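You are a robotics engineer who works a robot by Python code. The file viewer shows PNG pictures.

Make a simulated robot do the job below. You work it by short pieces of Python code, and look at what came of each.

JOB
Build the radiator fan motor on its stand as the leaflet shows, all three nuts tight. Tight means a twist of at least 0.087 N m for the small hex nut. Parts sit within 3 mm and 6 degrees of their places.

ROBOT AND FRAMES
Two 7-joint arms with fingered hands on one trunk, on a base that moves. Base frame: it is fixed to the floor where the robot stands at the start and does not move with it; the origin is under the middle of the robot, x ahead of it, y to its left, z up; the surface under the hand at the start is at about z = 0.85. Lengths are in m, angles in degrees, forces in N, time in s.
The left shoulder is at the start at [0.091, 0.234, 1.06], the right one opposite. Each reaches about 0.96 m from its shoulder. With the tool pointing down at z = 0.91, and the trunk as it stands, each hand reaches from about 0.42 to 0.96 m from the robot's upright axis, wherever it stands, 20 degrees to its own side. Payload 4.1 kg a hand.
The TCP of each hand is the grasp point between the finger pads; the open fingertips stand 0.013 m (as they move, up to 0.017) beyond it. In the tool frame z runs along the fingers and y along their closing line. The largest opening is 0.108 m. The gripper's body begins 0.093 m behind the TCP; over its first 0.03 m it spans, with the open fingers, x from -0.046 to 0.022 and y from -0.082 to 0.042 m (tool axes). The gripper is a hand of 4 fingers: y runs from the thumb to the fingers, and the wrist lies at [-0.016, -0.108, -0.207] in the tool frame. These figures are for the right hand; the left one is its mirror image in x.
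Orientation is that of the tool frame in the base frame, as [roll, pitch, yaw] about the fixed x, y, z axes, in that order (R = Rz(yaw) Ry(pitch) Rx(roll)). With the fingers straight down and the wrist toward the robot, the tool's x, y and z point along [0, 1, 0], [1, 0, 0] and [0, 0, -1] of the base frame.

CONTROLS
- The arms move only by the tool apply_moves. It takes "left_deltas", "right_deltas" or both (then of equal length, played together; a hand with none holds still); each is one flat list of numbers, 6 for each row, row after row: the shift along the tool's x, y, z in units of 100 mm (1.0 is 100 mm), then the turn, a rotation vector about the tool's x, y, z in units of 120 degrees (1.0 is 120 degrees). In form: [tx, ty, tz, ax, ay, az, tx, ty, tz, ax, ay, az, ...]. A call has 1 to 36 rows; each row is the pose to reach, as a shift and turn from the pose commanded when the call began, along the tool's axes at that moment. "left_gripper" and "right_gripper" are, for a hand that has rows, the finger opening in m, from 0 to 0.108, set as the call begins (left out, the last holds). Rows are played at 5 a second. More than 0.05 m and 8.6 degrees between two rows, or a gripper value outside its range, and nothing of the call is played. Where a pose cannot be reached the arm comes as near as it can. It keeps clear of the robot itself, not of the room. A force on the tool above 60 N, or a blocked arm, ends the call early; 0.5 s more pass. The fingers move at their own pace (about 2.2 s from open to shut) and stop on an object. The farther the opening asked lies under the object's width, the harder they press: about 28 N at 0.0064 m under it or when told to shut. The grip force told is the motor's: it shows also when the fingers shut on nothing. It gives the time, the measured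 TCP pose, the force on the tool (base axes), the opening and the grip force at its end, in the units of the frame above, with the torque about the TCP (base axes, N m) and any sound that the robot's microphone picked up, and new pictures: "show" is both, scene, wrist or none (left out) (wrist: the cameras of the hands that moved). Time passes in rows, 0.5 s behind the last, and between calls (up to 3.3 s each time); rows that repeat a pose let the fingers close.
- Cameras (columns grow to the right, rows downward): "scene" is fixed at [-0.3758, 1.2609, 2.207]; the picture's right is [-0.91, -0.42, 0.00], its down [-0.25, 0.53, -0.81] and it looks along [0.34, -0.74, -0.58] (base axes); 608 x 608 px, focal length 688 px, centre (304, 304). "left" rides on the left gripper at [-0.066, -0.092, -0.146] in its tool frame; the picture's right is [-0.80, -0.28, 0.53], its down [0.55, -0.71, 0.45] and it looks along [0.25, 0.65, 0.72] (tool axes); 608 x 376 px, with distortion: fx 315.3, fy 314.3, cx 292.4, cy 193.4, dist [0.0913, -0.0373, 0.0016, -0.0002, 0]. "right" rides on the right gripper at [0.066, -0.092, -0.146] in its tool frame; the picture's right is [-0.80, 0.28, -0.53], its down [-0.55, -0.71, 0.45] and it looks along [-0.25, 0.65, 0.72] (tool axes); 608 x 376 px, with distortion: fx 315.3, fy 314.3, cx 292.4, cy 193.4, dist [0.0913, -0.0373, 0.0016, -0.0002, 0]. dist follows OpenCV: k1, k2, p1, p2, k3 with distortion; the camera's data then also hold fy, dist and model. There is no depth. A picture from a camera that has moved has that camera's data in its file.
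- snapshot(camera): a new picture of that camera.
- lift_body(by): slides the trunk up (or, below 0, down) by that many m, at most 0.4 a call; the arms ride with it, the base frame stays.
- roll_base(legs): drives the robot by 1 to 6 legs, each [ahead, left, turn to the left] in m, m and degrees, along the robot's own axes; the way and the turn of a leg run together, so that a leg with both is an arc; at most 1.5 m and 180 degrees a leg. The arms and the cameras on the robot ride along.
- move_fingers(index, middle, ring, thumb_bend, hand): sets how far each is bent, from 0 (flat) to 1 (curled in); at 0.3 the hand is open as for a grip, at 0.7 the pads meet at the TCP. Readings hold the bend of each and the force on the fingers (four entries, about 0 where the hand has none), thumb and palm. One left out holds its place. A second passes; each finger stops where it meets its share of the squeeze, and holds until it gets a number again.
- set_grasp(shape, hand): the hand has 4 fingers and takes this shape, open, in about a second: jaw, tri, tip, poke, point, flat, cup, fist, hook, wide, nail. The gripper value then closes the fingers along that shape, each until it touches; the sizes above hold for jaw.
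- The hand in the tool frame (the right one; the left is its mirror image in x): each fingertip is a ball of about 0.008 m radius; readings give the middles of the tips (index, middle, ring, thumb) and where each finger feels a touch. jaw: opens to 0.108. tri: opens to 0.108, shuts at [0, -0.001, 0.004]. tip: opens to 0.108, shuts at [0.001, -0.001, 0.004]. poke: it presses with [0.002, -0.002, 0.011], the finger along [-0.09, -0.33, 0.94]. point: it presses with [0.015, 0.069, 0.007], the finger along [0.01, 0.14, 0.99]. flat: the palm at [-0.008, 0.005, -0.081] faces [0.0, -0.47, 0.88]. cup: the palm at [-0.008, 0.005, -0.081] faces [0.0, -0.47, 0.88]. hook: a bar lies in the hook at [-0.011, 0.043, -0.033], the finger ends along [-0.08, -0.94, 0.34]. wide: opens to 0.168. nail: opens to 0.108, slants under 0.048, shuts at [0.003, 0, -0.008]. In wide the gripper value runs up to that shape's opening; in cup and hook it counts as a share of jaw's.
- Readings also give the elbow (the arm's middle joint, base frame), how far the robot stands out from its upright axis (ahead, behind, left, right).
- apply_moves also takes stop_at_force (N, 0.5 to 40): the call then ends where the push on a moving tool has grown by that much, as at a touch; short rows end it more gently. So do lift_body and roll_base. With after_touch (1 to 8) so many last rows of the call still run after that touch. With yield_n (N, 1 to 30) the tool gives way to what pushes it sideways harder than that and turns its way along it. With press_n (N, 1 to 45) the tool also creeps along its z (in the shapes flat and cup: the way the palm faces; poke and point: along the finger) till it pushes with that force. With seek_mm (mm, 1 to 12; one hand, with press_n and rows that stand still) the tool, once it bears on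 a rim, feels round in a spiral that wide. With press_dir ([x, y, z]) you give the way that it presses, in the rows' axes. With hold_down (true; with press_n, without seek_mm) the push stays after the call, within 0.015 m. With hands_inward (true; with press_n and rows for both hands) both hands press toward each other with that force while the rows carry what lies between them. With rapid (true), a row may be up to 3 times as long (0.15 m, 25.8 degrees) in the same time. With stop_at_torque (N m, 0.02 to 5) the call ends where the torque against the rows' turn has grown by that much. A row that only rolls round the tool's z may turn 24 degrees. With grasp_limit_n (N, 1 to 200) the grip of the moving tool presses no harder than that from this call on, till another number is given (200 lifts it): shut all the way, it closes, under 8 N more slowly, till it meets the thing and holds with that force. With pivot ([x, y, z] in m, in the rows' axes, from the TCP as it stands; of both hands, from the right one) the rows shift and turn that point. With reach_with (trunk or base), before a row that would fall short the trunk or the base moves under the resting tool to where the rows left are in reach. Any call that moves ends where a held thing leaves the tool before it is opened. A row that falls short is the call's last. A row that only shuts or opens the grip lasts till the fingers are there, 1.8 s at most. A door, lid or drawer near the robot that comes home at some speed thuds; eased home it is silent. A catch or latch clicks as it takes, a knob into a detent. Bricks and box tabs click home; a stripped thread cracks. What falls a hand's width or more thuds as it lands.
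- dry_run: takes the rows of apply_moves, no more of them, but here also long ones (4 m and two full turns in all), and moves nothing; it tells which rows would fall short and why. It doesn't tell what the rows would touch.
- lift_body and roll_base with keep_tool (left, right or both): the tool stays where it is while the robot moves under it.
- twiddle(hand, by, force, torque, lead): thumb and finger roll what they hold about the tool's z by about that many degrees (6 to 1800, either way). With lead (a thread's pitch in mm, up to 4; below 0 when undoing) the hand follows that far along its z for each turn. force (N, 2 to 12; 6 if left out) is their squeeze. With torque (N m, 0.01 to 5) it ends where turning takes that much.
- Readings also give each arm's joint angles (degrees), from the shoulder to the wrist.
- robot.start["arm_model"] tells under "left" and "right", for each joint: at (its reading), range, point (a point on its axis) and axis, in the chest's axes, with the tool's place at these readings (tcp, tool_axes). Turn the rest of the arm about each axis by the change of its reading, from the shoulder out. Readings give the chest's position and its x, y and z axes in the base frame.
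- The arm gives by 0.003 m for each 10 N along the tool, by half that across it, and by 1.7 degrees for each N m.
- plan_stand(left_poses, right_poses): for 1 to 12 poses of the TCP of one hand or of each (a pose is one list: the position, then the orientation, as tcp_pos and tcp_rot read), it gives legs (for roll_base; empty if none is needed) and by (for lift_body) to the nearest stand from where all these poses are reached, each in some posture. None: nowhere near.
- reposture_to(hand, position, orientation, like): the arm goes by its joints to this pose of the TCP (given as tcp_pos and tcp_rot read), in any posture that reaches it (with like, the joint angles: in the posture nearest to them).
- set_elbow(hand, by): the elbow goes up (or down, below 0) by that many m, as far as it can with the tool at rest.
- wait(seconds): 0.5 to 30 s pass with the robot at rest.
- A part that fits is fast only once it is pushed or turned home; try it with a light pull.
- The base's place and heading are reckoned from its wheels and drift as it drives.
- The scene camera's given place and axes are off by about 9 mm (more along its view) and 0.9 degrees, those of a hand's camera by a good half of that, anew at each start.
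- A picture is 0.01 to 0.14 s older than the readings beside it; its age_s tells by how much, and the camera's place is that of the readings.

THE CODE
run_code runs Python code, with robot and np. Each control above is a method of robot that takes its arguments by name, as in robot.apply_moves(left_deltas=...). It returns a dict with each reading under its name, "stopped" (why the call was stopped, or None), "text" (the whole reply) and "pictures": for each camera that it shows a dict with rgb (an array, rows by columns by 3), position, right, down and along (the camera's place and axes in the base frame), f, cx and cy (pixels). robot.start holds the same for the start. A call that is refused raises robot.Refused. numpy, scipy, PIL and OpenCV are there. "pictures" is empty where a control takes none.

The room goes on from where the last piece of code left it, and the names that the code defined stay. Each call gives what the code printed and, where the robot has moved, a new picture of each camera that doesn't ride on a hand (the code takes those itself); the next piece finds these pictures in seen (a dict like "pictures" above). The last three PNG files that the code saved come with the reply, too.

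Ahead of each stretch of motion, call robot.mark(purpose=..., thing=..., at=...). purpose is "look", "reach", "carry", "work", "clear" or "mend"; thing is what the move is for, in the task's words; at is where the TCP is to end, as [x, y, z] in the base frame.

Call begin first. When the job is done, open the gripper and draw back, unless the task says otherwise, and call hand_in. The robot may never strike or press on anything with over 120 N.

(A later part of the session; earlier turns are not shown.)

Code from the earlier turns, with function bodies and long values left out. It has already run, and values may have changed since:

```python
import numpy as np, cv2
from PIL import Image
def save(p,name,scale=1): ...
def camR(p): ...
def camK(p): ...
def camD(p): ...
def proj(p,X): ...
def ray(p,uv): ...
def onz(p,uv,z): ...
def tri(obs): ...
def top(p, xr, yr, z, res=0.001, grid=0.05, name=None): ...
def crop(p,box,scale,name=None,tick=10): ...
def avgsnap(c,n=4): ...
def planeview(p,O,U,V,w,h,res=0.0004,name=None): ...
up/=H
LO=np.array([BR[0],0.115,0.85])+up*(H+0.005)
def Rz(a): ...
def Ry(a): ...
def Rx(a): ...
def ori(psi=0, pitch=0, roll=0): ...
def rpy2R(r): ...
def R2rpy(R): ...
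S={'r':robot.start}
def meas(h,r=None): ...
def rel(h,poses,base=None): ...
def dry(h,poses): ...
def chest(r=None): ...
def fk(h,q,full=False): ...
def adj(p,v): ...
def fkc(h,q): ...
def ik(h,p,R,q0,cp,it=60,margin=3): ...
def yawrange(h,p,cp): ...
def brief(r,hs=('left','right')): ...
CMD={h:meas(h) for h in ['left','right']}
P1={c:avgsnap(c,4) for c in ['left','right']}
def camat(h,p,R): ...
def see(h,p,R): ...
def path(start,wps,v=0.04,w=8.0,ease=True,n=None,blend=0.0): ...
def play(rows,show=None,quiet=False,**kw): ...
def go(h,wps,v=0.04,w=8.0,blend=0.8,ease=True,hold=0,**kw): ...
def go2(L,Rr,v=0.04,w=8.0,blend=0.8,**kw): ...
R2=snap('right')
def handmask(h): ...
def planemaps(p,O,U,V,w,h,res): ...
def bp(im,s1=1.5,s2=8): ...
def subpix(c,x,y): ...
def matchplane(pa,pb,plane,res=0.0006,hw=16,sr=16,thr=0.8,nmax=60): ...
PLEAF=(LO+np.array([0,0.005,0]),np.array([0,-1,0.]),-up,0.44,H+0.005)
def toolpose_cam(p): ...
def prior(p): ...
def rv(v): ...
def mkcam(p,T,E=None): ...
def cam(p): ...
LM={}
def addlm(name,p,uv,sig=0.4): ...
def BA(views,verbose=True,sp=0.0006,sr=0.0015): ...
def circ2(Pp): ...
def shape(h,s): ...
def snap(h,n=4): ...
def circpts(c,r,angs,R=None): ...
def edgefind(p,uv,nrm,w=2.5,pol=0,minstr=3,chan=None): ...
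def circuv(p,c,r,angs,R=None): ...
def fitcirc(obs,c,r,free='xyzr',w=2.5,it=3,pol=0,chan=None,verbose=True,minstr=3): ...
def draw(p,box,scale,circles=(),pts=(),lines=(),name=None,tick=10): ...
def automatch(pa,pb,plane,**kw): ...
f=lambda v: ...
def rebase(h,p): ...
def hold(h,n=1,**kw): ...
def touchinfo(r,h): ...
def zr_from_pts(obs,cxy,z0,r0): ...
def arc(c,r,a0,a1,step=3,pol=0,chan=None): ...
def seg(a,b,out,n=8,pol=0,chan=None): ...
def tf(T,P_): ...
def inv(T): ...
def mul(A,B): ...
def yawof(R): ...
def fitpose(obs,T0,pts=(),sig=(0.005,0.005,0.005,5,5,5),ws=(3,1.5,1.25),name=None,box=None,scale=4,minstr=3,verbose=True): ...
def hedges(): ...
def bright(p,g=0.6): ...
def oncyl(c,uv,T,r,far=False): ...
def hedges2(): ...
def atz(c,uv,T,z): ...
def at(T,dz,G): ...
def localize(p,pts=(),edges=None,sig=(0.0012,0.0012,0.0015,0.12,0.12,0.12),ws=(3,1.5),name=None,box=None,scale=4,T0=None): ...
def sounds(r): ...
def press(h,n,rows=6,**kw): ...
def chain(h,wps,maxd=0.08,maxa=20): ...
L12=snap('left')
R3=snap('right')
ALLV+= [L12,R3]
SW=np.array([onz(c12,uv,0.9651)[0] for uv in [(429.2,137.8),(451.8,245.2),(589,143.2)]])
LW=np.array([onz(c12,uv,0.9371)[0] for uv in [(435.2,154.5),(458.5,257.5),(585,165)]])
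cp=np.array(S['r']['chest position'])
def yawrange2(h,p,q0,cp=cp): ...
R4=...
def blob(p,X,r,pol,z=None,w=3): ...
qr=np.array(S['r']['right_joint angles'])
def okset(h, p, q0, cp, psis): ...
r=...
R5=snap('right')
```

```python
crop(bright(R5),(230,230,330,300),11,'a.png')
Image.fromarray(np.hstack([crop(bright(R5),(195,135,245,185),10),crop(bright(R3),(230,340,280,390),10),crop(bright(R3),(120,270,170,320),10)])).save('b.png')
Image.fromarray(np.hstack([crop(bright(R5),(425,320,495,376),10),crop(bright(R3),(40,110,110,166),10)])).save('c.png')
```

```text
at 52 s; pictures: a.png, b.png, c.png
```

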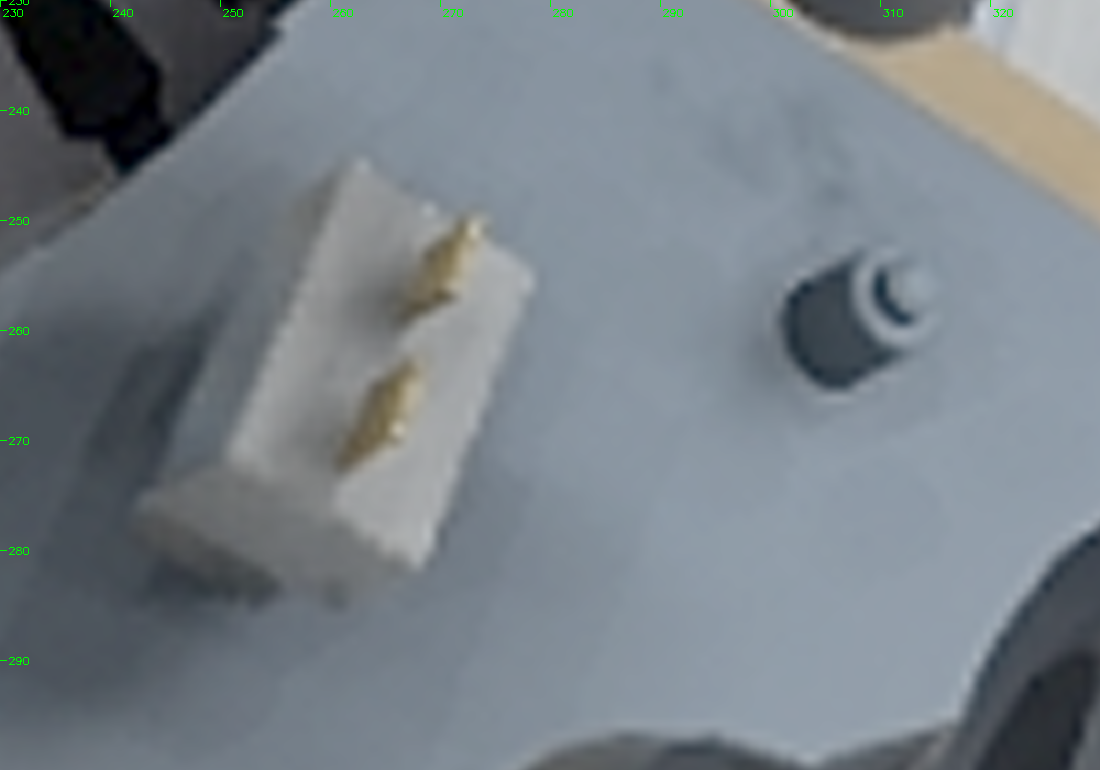

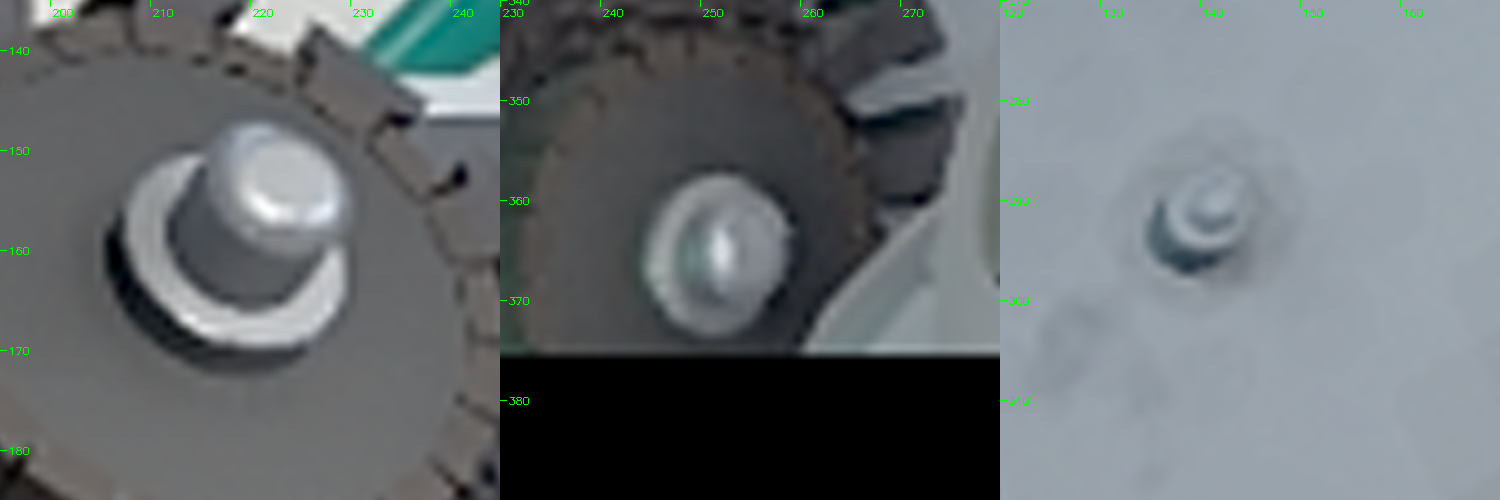

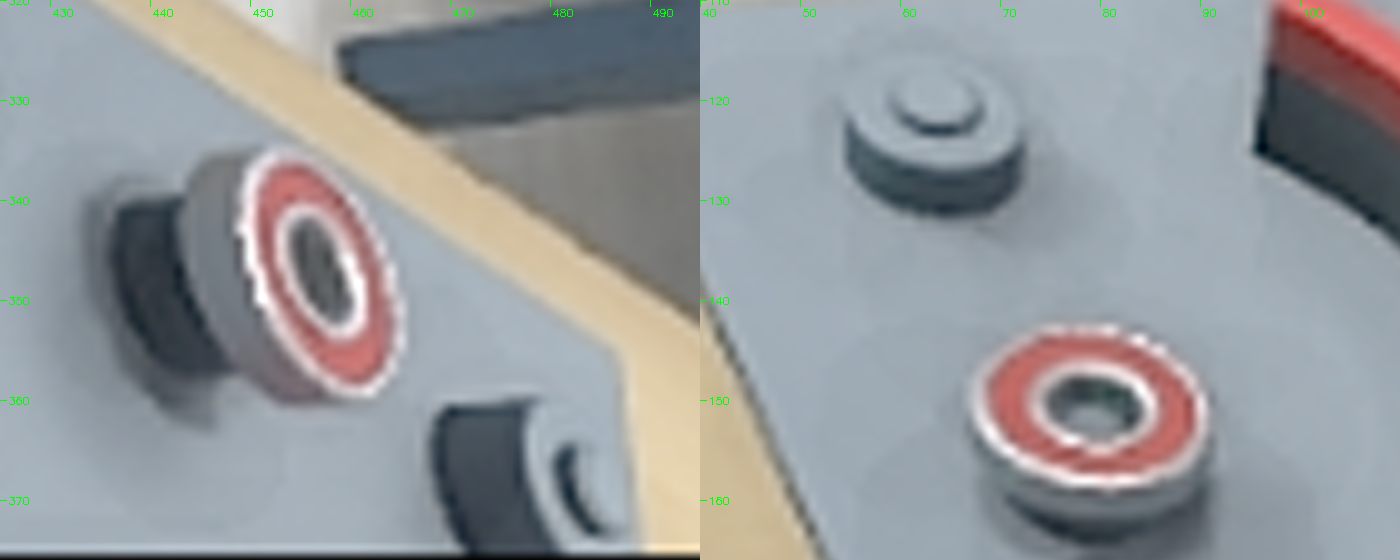

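```python
ALLV.append(R5)
# plug top corners: near-left, far-left, far-right, near-right (as seen from robot)
for n,a,b in [('pNL',(178.3,307),(279,255)),('pFL',(198.8,296),(268.3,281.8)),('pFR',(204.8,308.5),(250.2,271.8)),('pNR',(184.3,321.3),(262.4,244.2))]:
    addlm(n,R2,a); addlm(n,R5,b)
for n,a,b in [('burntC',(251.5,365.4),(218.5,160)),('peg6',(141.3,290.8),(311.3,257.2)),('brg2',(79.2,150.5),(457.3,347.2)),('matNL',(28.8,111),(486.8,355))]:
    addlm(n,R3,a); addlm(n,R5,b)
BA(ALLV)
for n in ['pNL','pFL','pFR','pNR','burntC','peg6','brg2','matNL','sR','bFR','washer']: t=LM[n]; print(n,t['X'].round(4),[np.round(proj(cam(p),t['X'])[0]-uv,1).tolist() for p,uv in t['obs']])
cR5=cam(R5)
def zat(c,uv,xy):
    d=ray(c,uv)[0]; o=c['position']; t=((np.array(xy)-o[:2])@d[:2])/(d[:2]@d[:2]); return o+t*d
print(zat(cR5,(242.2,276.3),LM['pFR']['X'][:2]), onz(cR5,[(244,281.5),(254,285)],0.850))
```

```text
rms 0.3147436488347001
left rot [ 0.15  0.14 -0.13] pos [ 2.1 -0.7  4.8] +- [0.13 0.12 0.13] [0.7 0.7 0.8]
right rot [ 0.18  0.11 -0.21] pos [ 3.9 -0.2  1.7] +- [0.14 0.09 0.1 ] [0.6 0.8 0.8]
0 left 49 [-0.01  0.   -0.01] [ 0.2 -0.2  0.5] read [-0.2 -0.4 -0.7] cam [-0.2  0.9 -0.2]
1 left 65 [-0.03  0.04 -0.04] [-0.5 -0.4 -0. ] read [0.2 0.1 0.8] cam [ 0.9  0.7 -0.7]
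2 left 88 [-0.05 -0.02  0.07] [0.4 0.2 0. ] read [ 0.3 -0.4 -0.1] cam [-1.1 -0.1  0. ]
3 right 39 [ 0.02 -0.01 -0.08] [ 0.  -0.4  0.1] read [-0.1  1.3 -0.8] cam [-0.  -0.4  0.6]
4 right 33 [ 0.01 -0.01  0.  ] [0.1 0.  0.2] read [-0.3  0.8  0.1] cam [ 0.1 -0.8 -0.4]
5 right 88 [-0.03  0.04  0.  ] [-0.  -0.2 -0.3] read [-0.1  1.4 -0.1] cam [ 0.2 -1.   0.8]
6 left 33 [ 0.02 -0.06 -0.05] [0.4 0.2 0.7] read [ 1.2 -0.7 -0. ] cam [-2.   0.4 -1.3]
7 left 17 [-0.01  0.    0.03] [-0.  -0.2  0.4] read [ 0.4 -0.4  0.6] cam [-0.3  0.8 -1.3]
8 left 12 [-0.01  0.07  0.04] [-0.   0.4 -1.9] read [ 0.4 -0.2  1.9] cam [-0.3 -0.5  1.8]
9 left 54 [ 0.01  0.02 -0.05] [-0.4 -0.1 -0.1] read [ 0.9  0.2 -0.4] cam [-0.1 -0.   0.6]
10 right 54 [ 0.03 -0.02  0.  ] [0.2 0.4 0. ] read [-0.5  0.1 -1. ] cam [ 0.2 -1.   1. ]
11 right 44 [-0.    0.01  0.03] [-0.1  0.1 -0.1] read [0.5 0.7 0.3] cam [-0.3 -0.9 -0.1]
12 right 8 [ 0.01 -0.   -0.01] [ 0.  -0.4  0.2] read [ 0.   0.4 -0.7] cam [-0.1  0.3  0.4]
pNL [ 0.4256 -0.1732  0.8778] [[-0.0, -0.2], [-0.1, -0.1]]
pFL [ 0.4488 -0.1736  0.8781] [[0.0, 0.0], [0.0, 0.0]]
pFR [ 0.4491 -0.1886  0.8776] [[0.1, 0.3], [0.1, 0.1]]
pNR [ 0.4252 -0.1888  0.8778] [[-0.1, -0.2], [-0.1, -0.1]]
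burntC [ 0.4379 -0.2498  0.947 ] [[-0.1, -0.1], [-0.1, -0.1]]
peg6 [ 0.4034 -0.14    0.8659] [[0.0, 0.0], [0.0, 0.0]]
brg2 [0.4039 0.0295 0.8734] [[-0.0, 0.1], [0.0, 0.0]]
matNL [0.3802 0.0973 0.8574] [[-0.0, 0.1], [0.0, 0.0]]
sR [0.4537 0.146  0.9653] [[0.1, 0.2], [0.4, -0.2]]
bFR [0.4311 0.1478 0.8601] [[0.1, 0.2], [0.1, -0.0], [0.1, -0.1]]
washer [ 0.4991 -0.0975  0.8604] [[-0.0, 0.0], [0.0, -0.0]]
[ 0.44884739 -0.18904258  0.86458654] [[ 0.44507421 -0.18187757  0.85      ]
 [ 0.44348271 -0.17322262  0.85      ]]
at 52 s; pictures: none, as the robot has not moved
```

```python
rebase('right',R5)
PLUG0=(np.mean([LM[k]['X'] for k in ['pNL','pFL','pFR','pNR']],0),Rz(0))
Rg=ori(180); pg=np.r_[PLUG0[0][:2],0.876]+0.0004*Rg[:,0]
robot.mark(purpose='reach',thing='white plug',at=pg.tolist())
r=go('right',[(pg+[0,0,0.025],Rg),(pg,Rg)],v=0.016,blend=0.7)
R6=snap('right'); c=cam(R6)
draw(bright(c),(230,190,370,330),6,pts=[LM[k]['X'] for k in ['pNL','pFL','pFR','pNR','peg6']],name='a.png');
```

```text
rebase right [-0.9  0.  -0.8] [-0.1   0.1   0.02]
t=53.8 stopped=None
 right p=[0.4368, -0.181, 0.8753] rpy=[179.9, -0.2, -90.1] psi=179.9 F=[-0.1, -0.4, 0.7] T=[0.01, 0.03, 0.02] open=0.0443 gf=0.1 elbow=[0.3918, -0.4742, 1.092] q=[84.6, 47.9, -65.7, 108.9, 133.0, -100.9, -96.1]
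  right joints allow a turn about the tool's z of: [120.0, -100.0]
  meas-cmd right [-0.4  0.4 -0.7] [-0.2  0.1 -0.1]
at 54 s; pictures: scene, a.png
```

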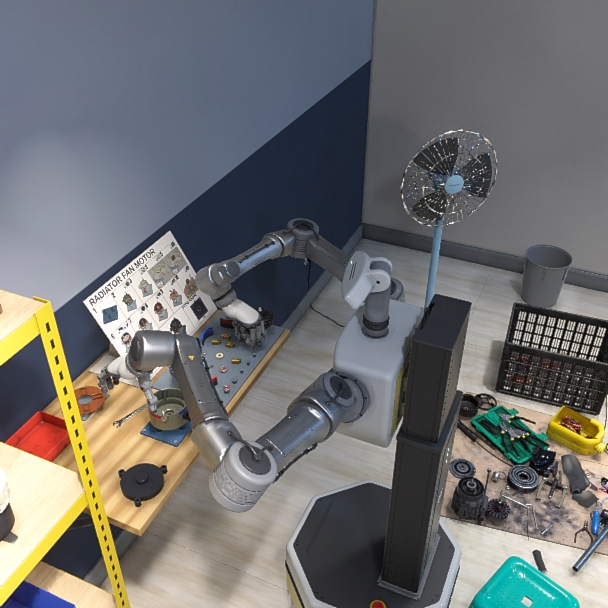

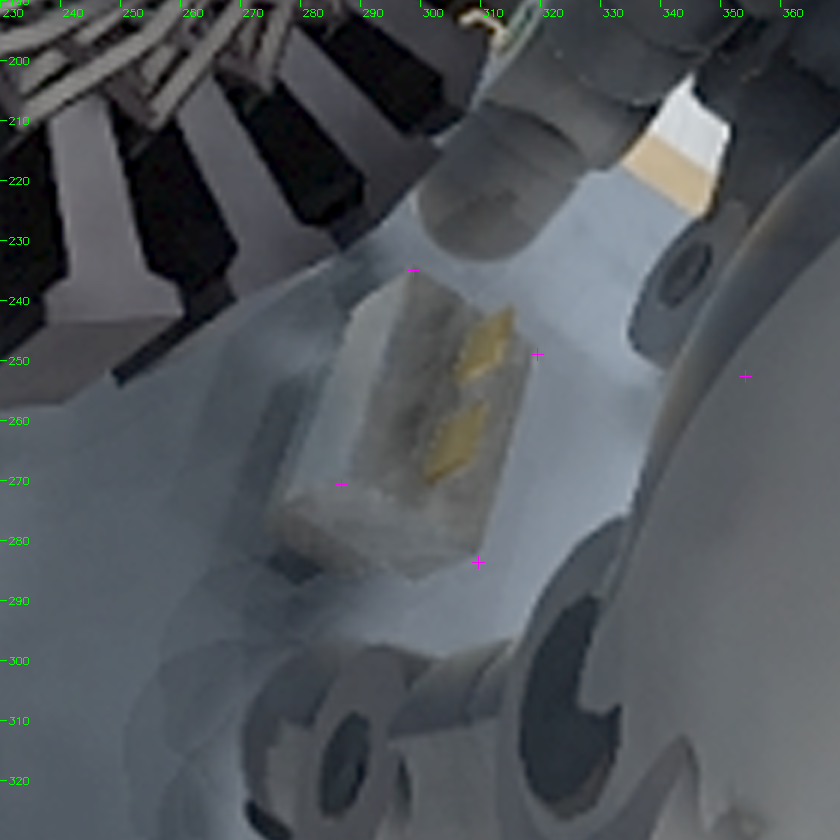

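```python
r=hold('right',1,right_gripper=0.0,grasp_limit_n=15); touchinfo(r,'right')
R7=snap('right')
SOCK=np.array([0.4150,0.2015,0.920])
ph=np.r_[SOCK[:2],0.920+0.0114+0.0076+0.012]
print(ph)
robot.mark(purpose='carry',thing='white plug',at=[0.415,0.2015,0.931])
if r['right_opening']>0.015:
    r=go('right',[(pg+[0,0.005,0.085],Rg),((0.42,0.05,0.985),ori(120)),(ph+[0,0,0.035],ori(89.5)),(ph,ori(89.5))],v=0.032,w=7,blend=0.8); touchinfo(r,'right')
    R8=snap('right'); save(R8,'r.png',2)
    Image.fromarray(np.hstack([crop(bright(p),(250,200,350,320),7) for p in (R7,R8)])).save('a.png')
```

```text
t=55.7 stopped=None
 right p=[0.4369, -0.1812, 0.8754] rpy=[179.9, -0.2, -90.1] psi=179.9 F=[-0.4, -0.5, -0.2] T=[0.0, 0.0, 0.02] open=0.0218 gf=15.6 elbow=[0.3918, -0.4742, 1.092] q=[84.6, 47.9, -65.7, 108.9, 133.0, -100.9, -96.1]
  left_mean force: [0.11, 0.01, -0.03]
  right_mean force: [0.03, 0.05, 0.11]
  right_touch: [[-0.0005, 0.0098, 0.0041], None, None, [-0.0017, -0.0141, 0.0034]]
  right joints allow a turn about the tool's z of: [120.0, -100.0]
  meas-cmd right [-0.3  0.2 -0.6] [-0.2  0.1 -0.1]
 tips [[0.0003, 0.0152, 0.0042], [-0.0089, -0.0045, -0.056], [-0.0268, -0.007, -0.0646], [-0.0007, -0.0187, 0.0035]] ff [12.6, 0.0, 0.0, 0.0, 12.6, 0.0] bend [0.65, 0.96, 0.98, 0.61]
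[0.415  0.2015 0.951 ]
t=60.0 stopped=None
 right p=[0.417, 0.2016, 0.952] rpy=[179.7, 0.2, 179.6] psi=89.6 F=[0.5, 0.8, 0.6] T=[0.03, 0.03, -0.01] open=0.0217 gf=15.4 elbow=[0.3658, -0.2291, 1.2785] q=[124.1, 20.3, -93.6, 101.6, 113.5, -28.2, 11.7]
  right_touch: [[-0.0004, 0.0119, 0.0043], None, None, [-0.0006, -0.0134, 0.0018]]
  right joints allow a turn about the tool's z of: [20.0, -90.0]
  meas-cmd right [2.  0.1 1. ] [ 0.3 -0.2  0.1]
 tips [[0.0003, 0.0152, 0.0042], [-0.0082, -0.0023, -0.0642], [-0.0274, -0.003, -0.0709], [-0.0013, -0.0193, 0.0025]] ff [13.1, 0.0, 0.0, 0.0, 13.3, 0.0] bend [0.65, 1.0, 1.0, 0.61]
at 60 s; pictures: scene, r.png, a.png
```

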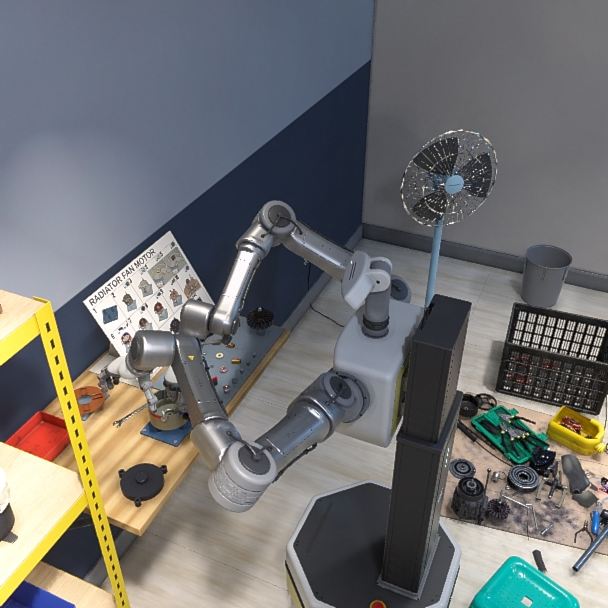

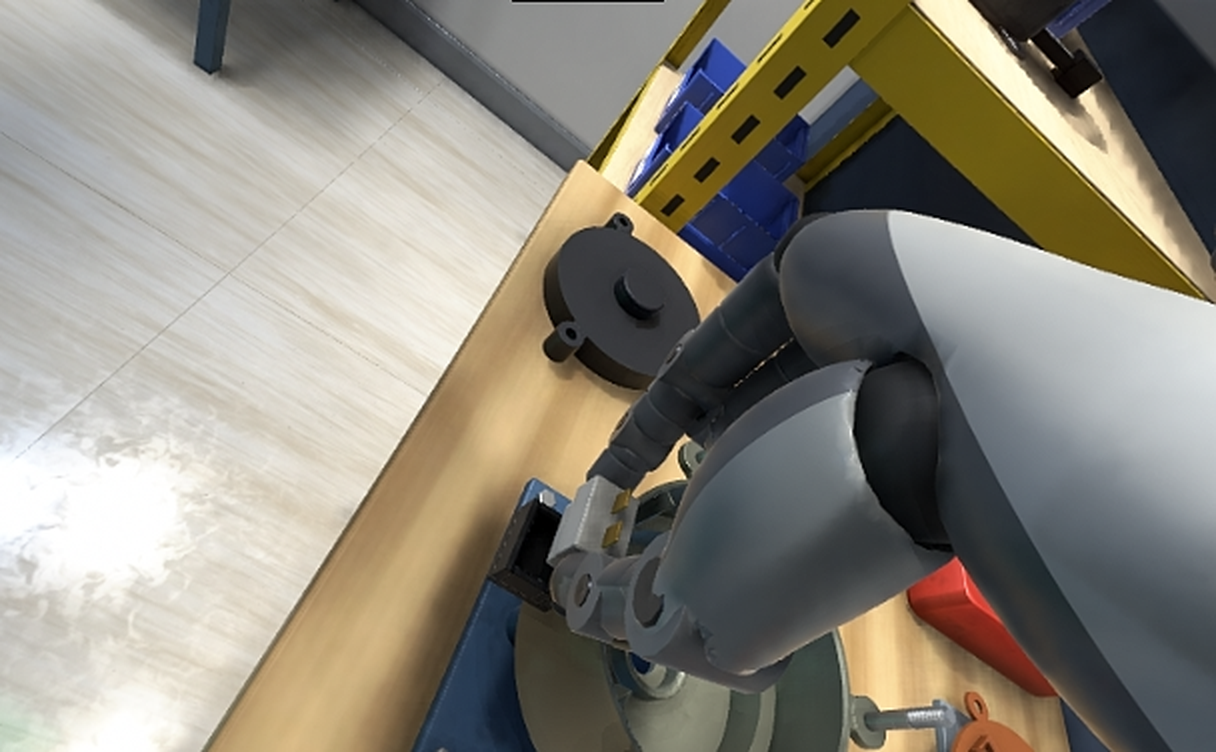

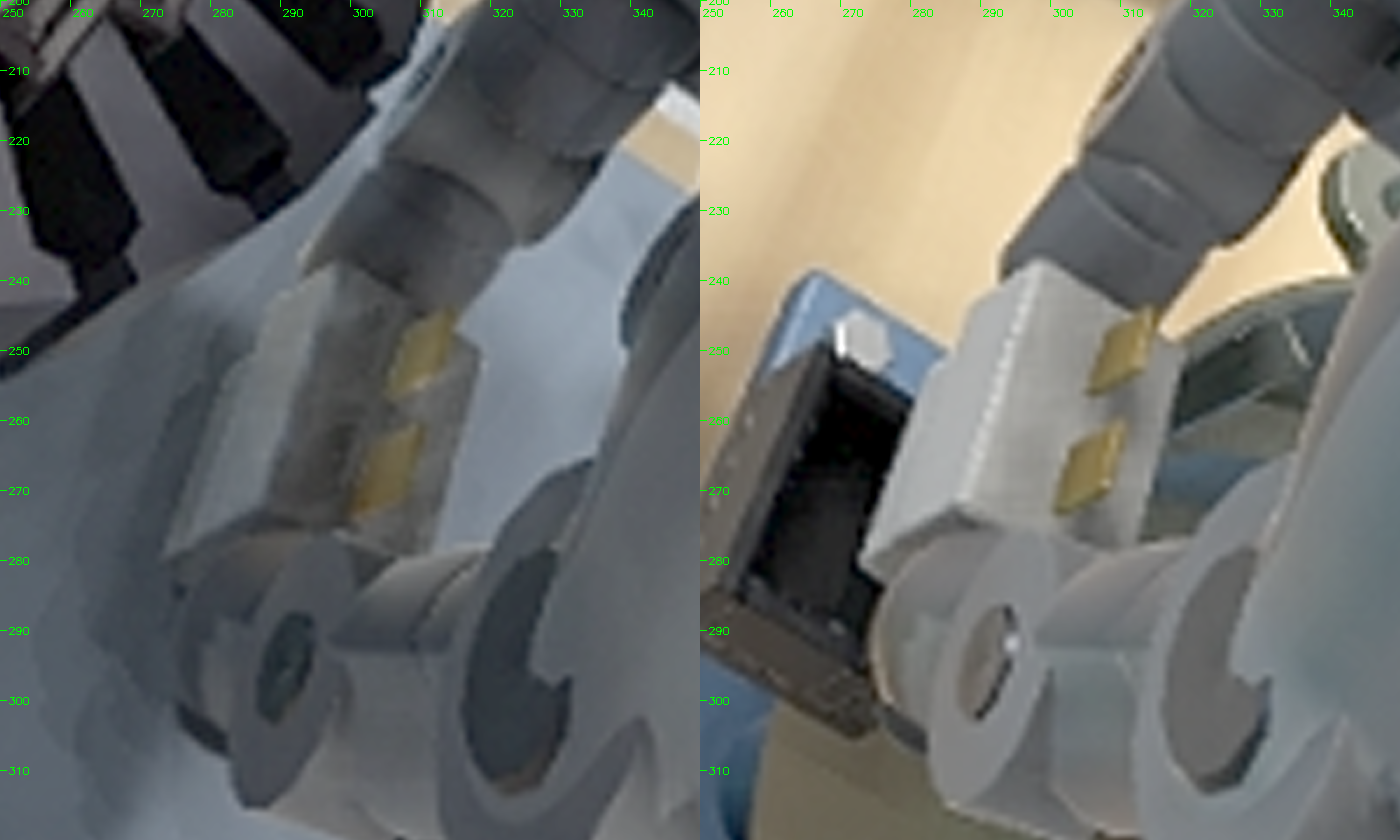

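```python
L13=snap('left')
crop(bright(L13),(500,150,608,300),8,'a.png')
draw(bright(cam(R8)),(200,210,500,376),5,circles=[np.r_[0.4804,0.2008,0.9371,0.0518],np.r_[0.4804,0.2008,0.9371-0.0542,0.0514]],pts=[LM[k]['X'] for k in ['bFL','cFL']]+list(SW)+list(LW),name='b.png');
```

```text
at 60 s; pictures: a.png, b.png
```

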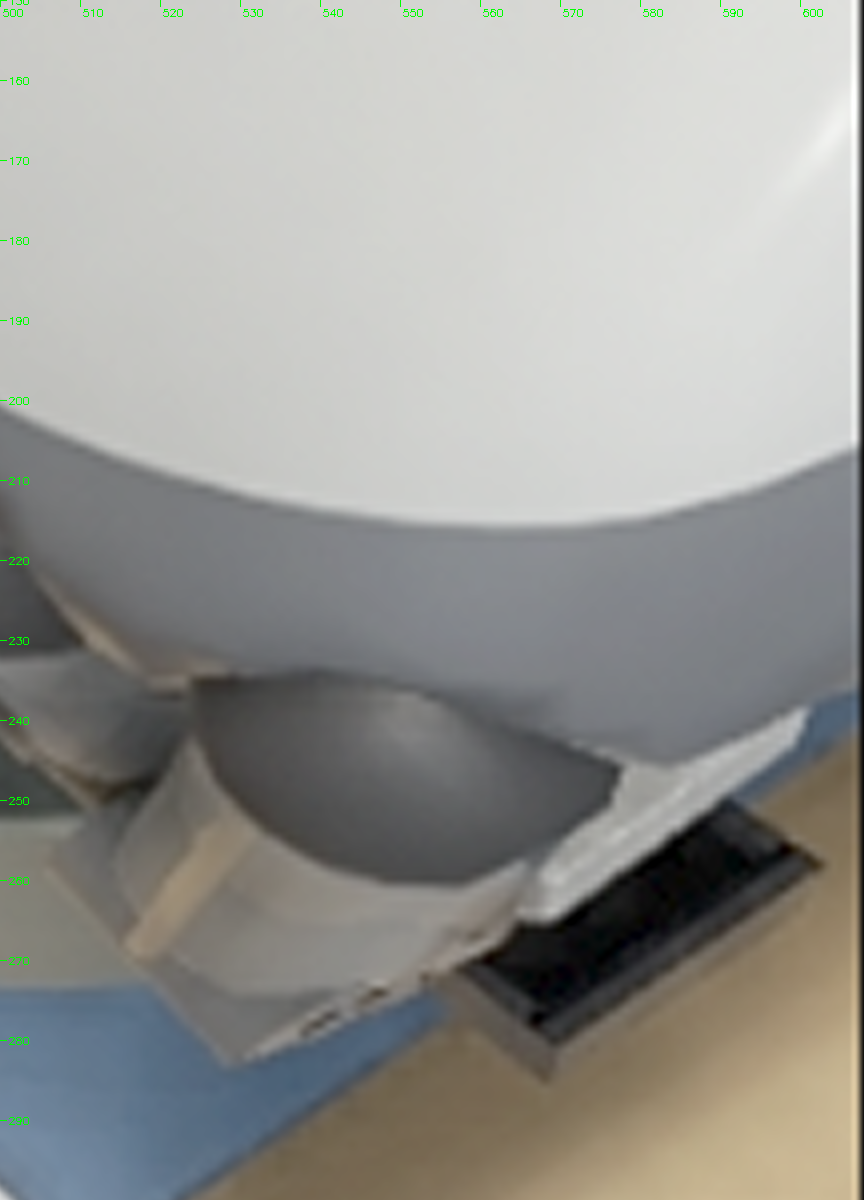

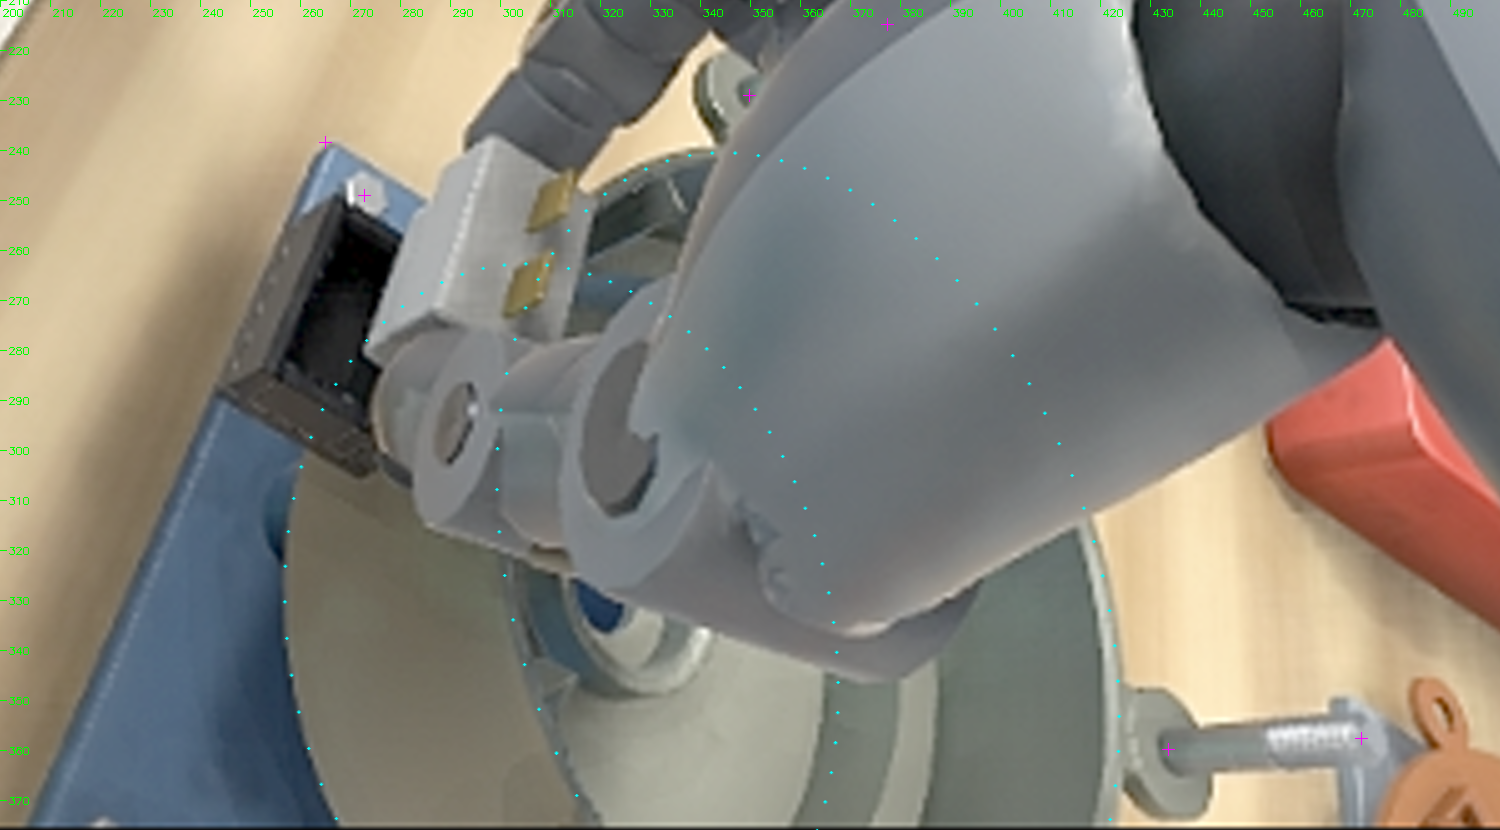

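```python
ALLV.append(R8)
addlm('bFL',R8,(273.4,248.6)); addlm('cFL',R8,(266,238.3)); addlm('s0',R8,(473.8,357.7)); addlm('l0',R8,(434.5,360.3),0.6); addlm('l0',L12,(435.2,154.5),0.6)
addlm('skFR',L12,(602.3,258)); addlm('skFR',R8,(252,284.3)); addlm('skFL',L12,(568.5,279.5)); addlm('skFL',R8,(268.5,249.2))
BA(ALLV,verbose=False)
for n in ['bFL','cFL','s0','l0','skFR','skFL','sR']: t=LM[n]; print(n,t['X'].round(4),[np.round(proj(cam(p),t['X'])[0]-uv,1).tolist() for p,uv in t['obs']])
c12,c8=cam(L12),cam(R8); print(c8['T'][0],prior(R8)[0])
zs=LM['skFR']['X'][2]
print('back line',onz(c12,[(575.5,241),(544.5,260.5)],zs).round(4))
for z in [0.911,0.913,0.915]: print('floor',z,onz(c12,[(575,249),(590,259),(568,275),(554,262)],z).round(4).tolist())
PLUG0=(np.mean([LM[k]['X'] for k in ['pNL','pFL','pFR','pNR']],0),Rz(0))
a,b,hb=0.01175,0.00765,0.0132
Gp0=mul(inv(cam(R7)['T']),PLUG0)
Tp=fitpose([],mul(c8['T'],Gp0),pts=[(c8,(-a,-b,0),(298.8,236.6)),(c8,(a,-b,0),(287.3,272.5)),(c8,(-a,b,0),(319.6,249.3)),(c8,(a,-b,-hb),(272.8,280.3)),(c8,(-a,-b,-hb),(286.8,246.8))],sig=(0.001,0.002,0.0007,4,4,4),name='a.png',box=(235,220,335,320),scale=10)
print(mul(c8['T'],Gp0)[0])
crop(bright(L12,0.45),(530,228,608,292),14,'b.png');
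```

```text
bFL [0.4314 0.254  0.8604] [[0.0, -0.1], [-0.0, -0.0], [0.0, 0.3], [0.2, 0.2]]
cFL [0.4225 0.2624 0.8553] [[-0.2, -0.0], [-0.4, 0.1], [0.0, -0.3], [-0.1, -0.0]]
s0 [0.5414 0.1999 0.9654] [[-0.0, -0.1], [-0.0, -0.0]]
l0 [0.5419 0.2003 0.9368] [[-0.0, -0.0], [-0.0, -0.0]]
skFR [0.4052 0.1888 0.9193] [[-0.0, -0.1], [-0.1, -0.0]]
skFL [0.4061 0.2146 0.9209] [[-0.0, -0.1], [-0.1, -0.1]]
sR [0.4538 0.1461 0.9655] [[0.2, 0.2], [0.5, -0.2]]
[0.41693291 0.20142596 0.95259332] [0.41715739 0.20148126 0.95286694]
back line [[0.4222 0.1894 0.9193]
 [0.4236 0.2137 0.9193]]
floor 0.911 [[0.42, 0.1917, 0.911], [0.4099, 0.1916, 0.911], [0.4097, 0.2099, 0.911], [0.421, 0.2084, 0.911]]
floor 0.913 [[0.4196, 0.1924, 0.913], [0.4096, 0.1922, 0.913], [0.4094, 0.2104, 0.913], [0.4206, 0.2089, 0.913]]
floor 0.915 [[0.4193, 0.193, 0.915], [0.4093, 0.1928, 0.915], [0.4092, 0.2109, 0.915], [0.4203, 0.2094, 0.915]]
pose [0.4158 0.1988 0.9563] yaw -90.49 zaxis [-1.66  2.03] n 10 med px 0.79 sd [0.26 0.34 0.55] [0.55 0.66 0.37]
[0.41686603 0.20126926 0.95423302]
at 60 s; pictures: a.png, b.png
```

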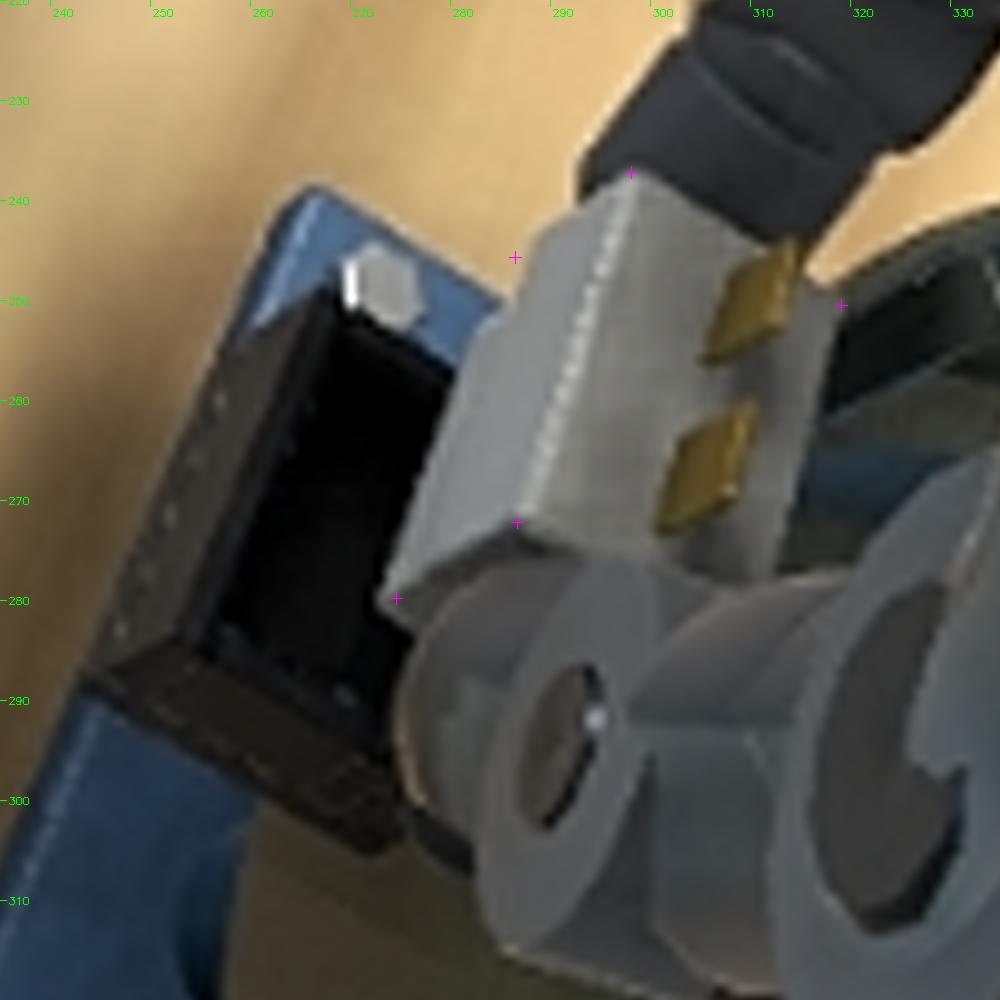

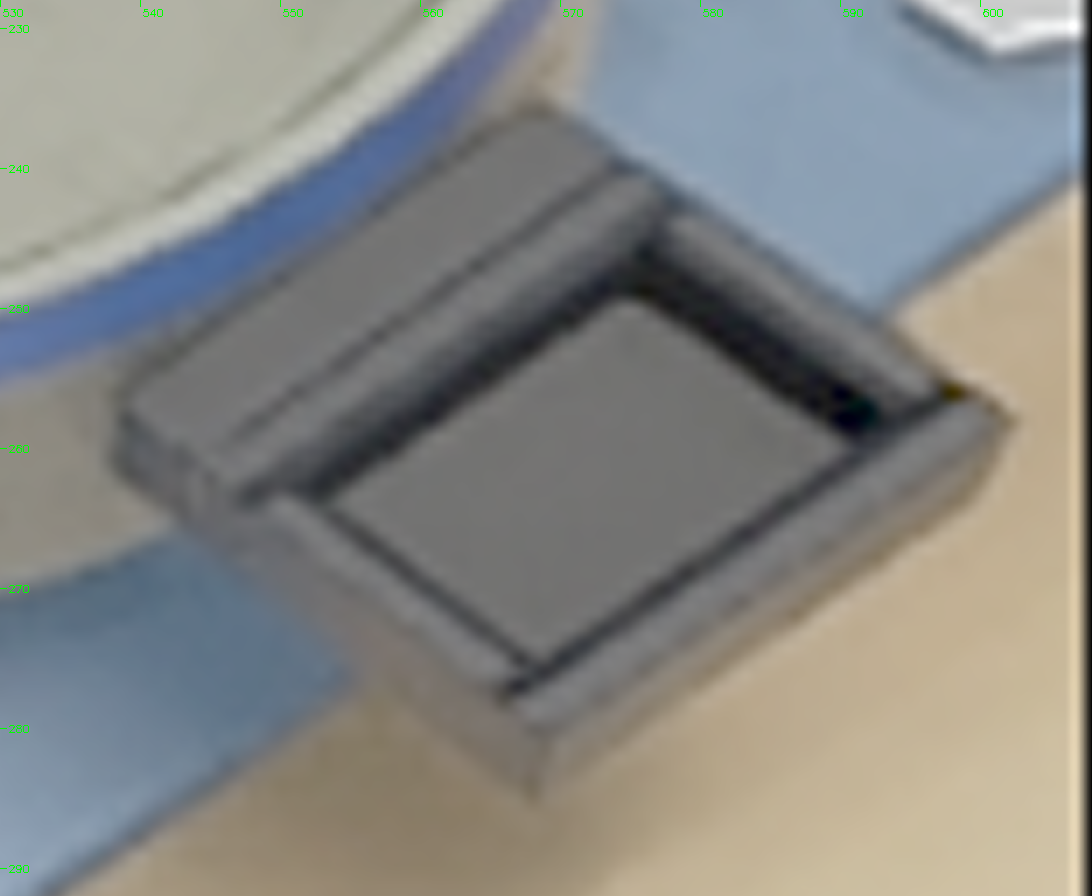

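```python
Tp=fitpose([],mul(c8['T'],Gp0),pts=[(c8,(-a,-b,0),(298.8,236.6)),(c8,(a,-b,0),(287.3,272.5)),(c8,(-a,b,0),(319.6,249.3))],sig=(0.001,0.002,0.0004,1.5,1.5,3))
rebase('right',R8)
Tp=(Tp[0],Rz(-90.3))
G=mul(inv(c8['T']),Tp)
TT=(np.array([0.4144,0.2015,0.920+0.0132]),Rz(-90.6))
print(at(TT,0,G)[0])
robot.mark(purpose='carry',thing='white plug',at=at(TT,0,G)[0].tolist())
ps=[at(TT,dz,G) for dz in [0.017,0.013,0.010,0.0075,0.005,0.0025,0,-0.002,-0.004]]
r=play({'right':ps},stop_at_force=7); touchinfo(r,'right'); sounds(r)
R9=snap('right'); L14=snap('left')
Image.fromarray(np.hstack([crop(bright(R9),(250,210,350,320),8),crop(bright(L14),(508,200,608,310),8)])).save('a.png')
```

```text
pose [0.417  0.2005 0.9543] yaw -88.91 zaxis [-0.85 -1.15] n 6 med px 0.06 sd [0.21 0.28 0.38] [0.79 1.05 0.45]
rebase right [ 1.9 -0.1  1.6] [ 0.25 -0.26  0.08]
[0.41437546 0.20240738 0.93152171]
  CMD reset to measured
t=62.5 stopped=stopped in row 9 (right hand): the force on the tool changed by as much as was asked; the commanded pose now lies on the row's line, as far along as the tool got
 right p=[0.4146, 0.204, 0.9306] rpy=[179.8, 0.2, 179.1] psi=89.1 F=[0.0, -0.9, 3.2] T=[-0.03, -0.03, 0.01] open=0.0215 gf=14.9 elbow=[0.3654, -0.2194, 1.2763] q=[124.5, 19.0, -96.8, 103.0, 110.1, -24.3, 15.4]
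  right_touch: [[0.0001, 0.01, 0.0045], None, None, [-0.0009, -0.0138, 0.0025]]
  right joints allow a turn about the tool's z of: [10.0, -100.0]
  heard: snap
  stopped in row 9 (right hand): the force on the tool changed by as much as was asked; the commanded pose now lies on the row's line, as far along as the tool got
  meas-cmd right [0. 0. 0.] [0. 0. 0.]
 tips [[0.0003, 0.0152, 0.0042], [-0.0082, -0.0023, -0.0642], [-0.0274, -0.003, -0.0709], [-0.0014, -0.0187, 0.003]] ff [13.7, 0.0, 0.0, 0.0, 14.0, 0.1] bend [0.65, 1.0, 1.0, 0.61]
  SOUND: heard: snap
at 63 s; pictures: scene, a.png
```

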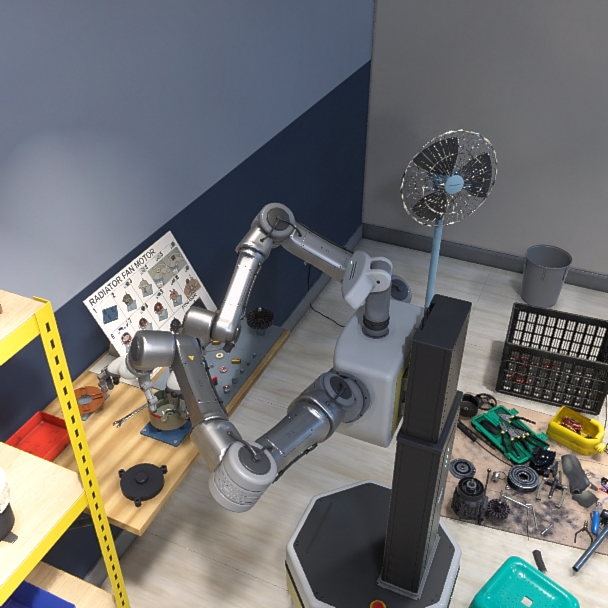

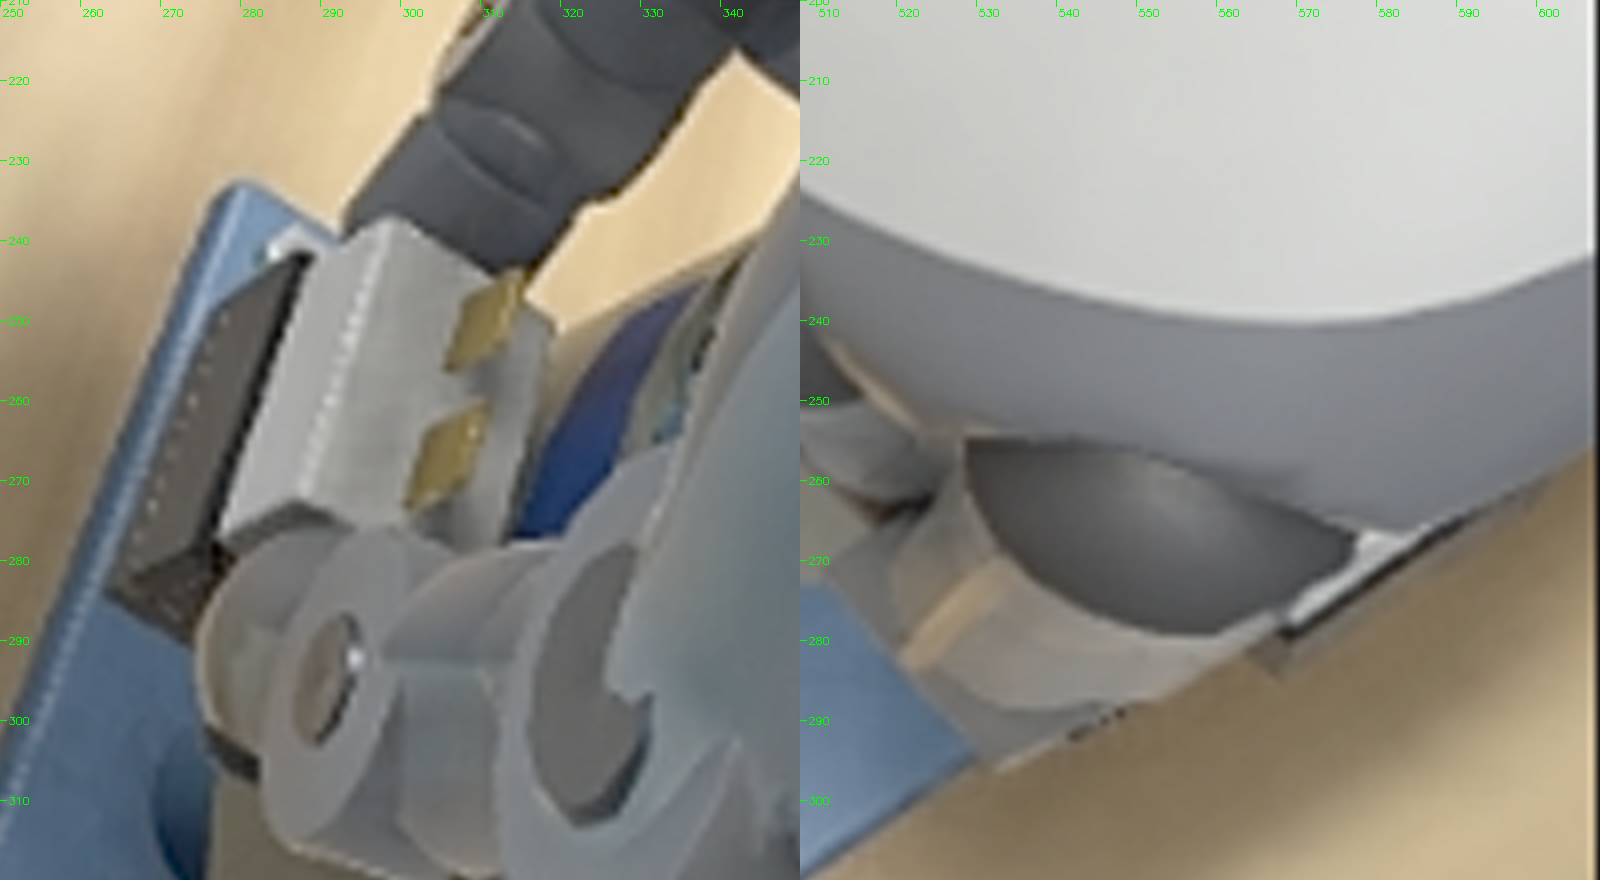

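```python
p0,Rc=CMD['right']
robot.mark(purpose='work',thing='white plug',at=p0.tolist())
r=play({'right':[(p0+[0,0,d],Rc) for d in [0.0015,0.003,0.003]]}); sounds(r)
R10=snap('right')
robot.mark(purpose='clear',thing='white plug',at=p0.tolist())
r=hold('right',1,right_gripper=0.036); touchinfo(r,'right'); sounds(r)
R11=snap('right')
Image.fromarray(np.hstack([crop(bright(p),(250,210,350,320),8) for p in (R10,R11)])).save('a.png')
```

```text
t=63.6 stopped=None
 right p=[0.4142, 0.2028, 0.932] rpy=[179.8, 0.2, 179.1] psi=89.1 F=[1.9, 0.0, -1.2] T=[0.05, 0.0, -0.01] open=0.0216 gf=14.6 elbow=[0.3666, -0.2197, 1.2736] q=[124.5, 19.2, -96.5, 103.0, 110.2, -24.6, 15.4]
  right_touch: [[0.0006, 0.0101, 0.004], None, None, [-0.0009, -0.0146, 0.0016]]
  right joints allow a turn about the tool's z of: [10.0, -100.0]
  meas-cmd right [-0.4 -1.2 -1.6] [0. 0. 0.]
t=65.1 stopped=None
 right p=[0.4136, 0.2018, 0.9336] rpy=[179.8, 0.2, 179.1] psi=89.1 F=[0.2, 0.5, 0.6] T=[0.03, 0.03, -0.01] open=0.0388 gf=0.0 elbow=[0.3666, -0.2197, 1.2736] q=[124.5, 19.2, -96.4, 103.0, 110.3, -24.7, 15.3]
  left_mean force: [0.06, -0.06, 0.1]
  right_mean force: [0.17, 0.1, -0.7]
  right joints allow a turn about the tool's z of: [10.0, -100.0]
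  meas-cmd right [-1.  -2.2  0. ] [0. 0. 0.]
 tips [[0.0006, 0.025, 0.0036], [-0.0098, -0.0033, -0.0535], [-0.0265, -0.0074, -0.0619], [-0.0017, -0.026, 0.0022]] ff [0.0, 0.0, 0.0, 0.1, 0.0, 0.0] bend [0.57, 0.95, 0.96, 0.55]
at 65 s; pictures: scene, a.png
```

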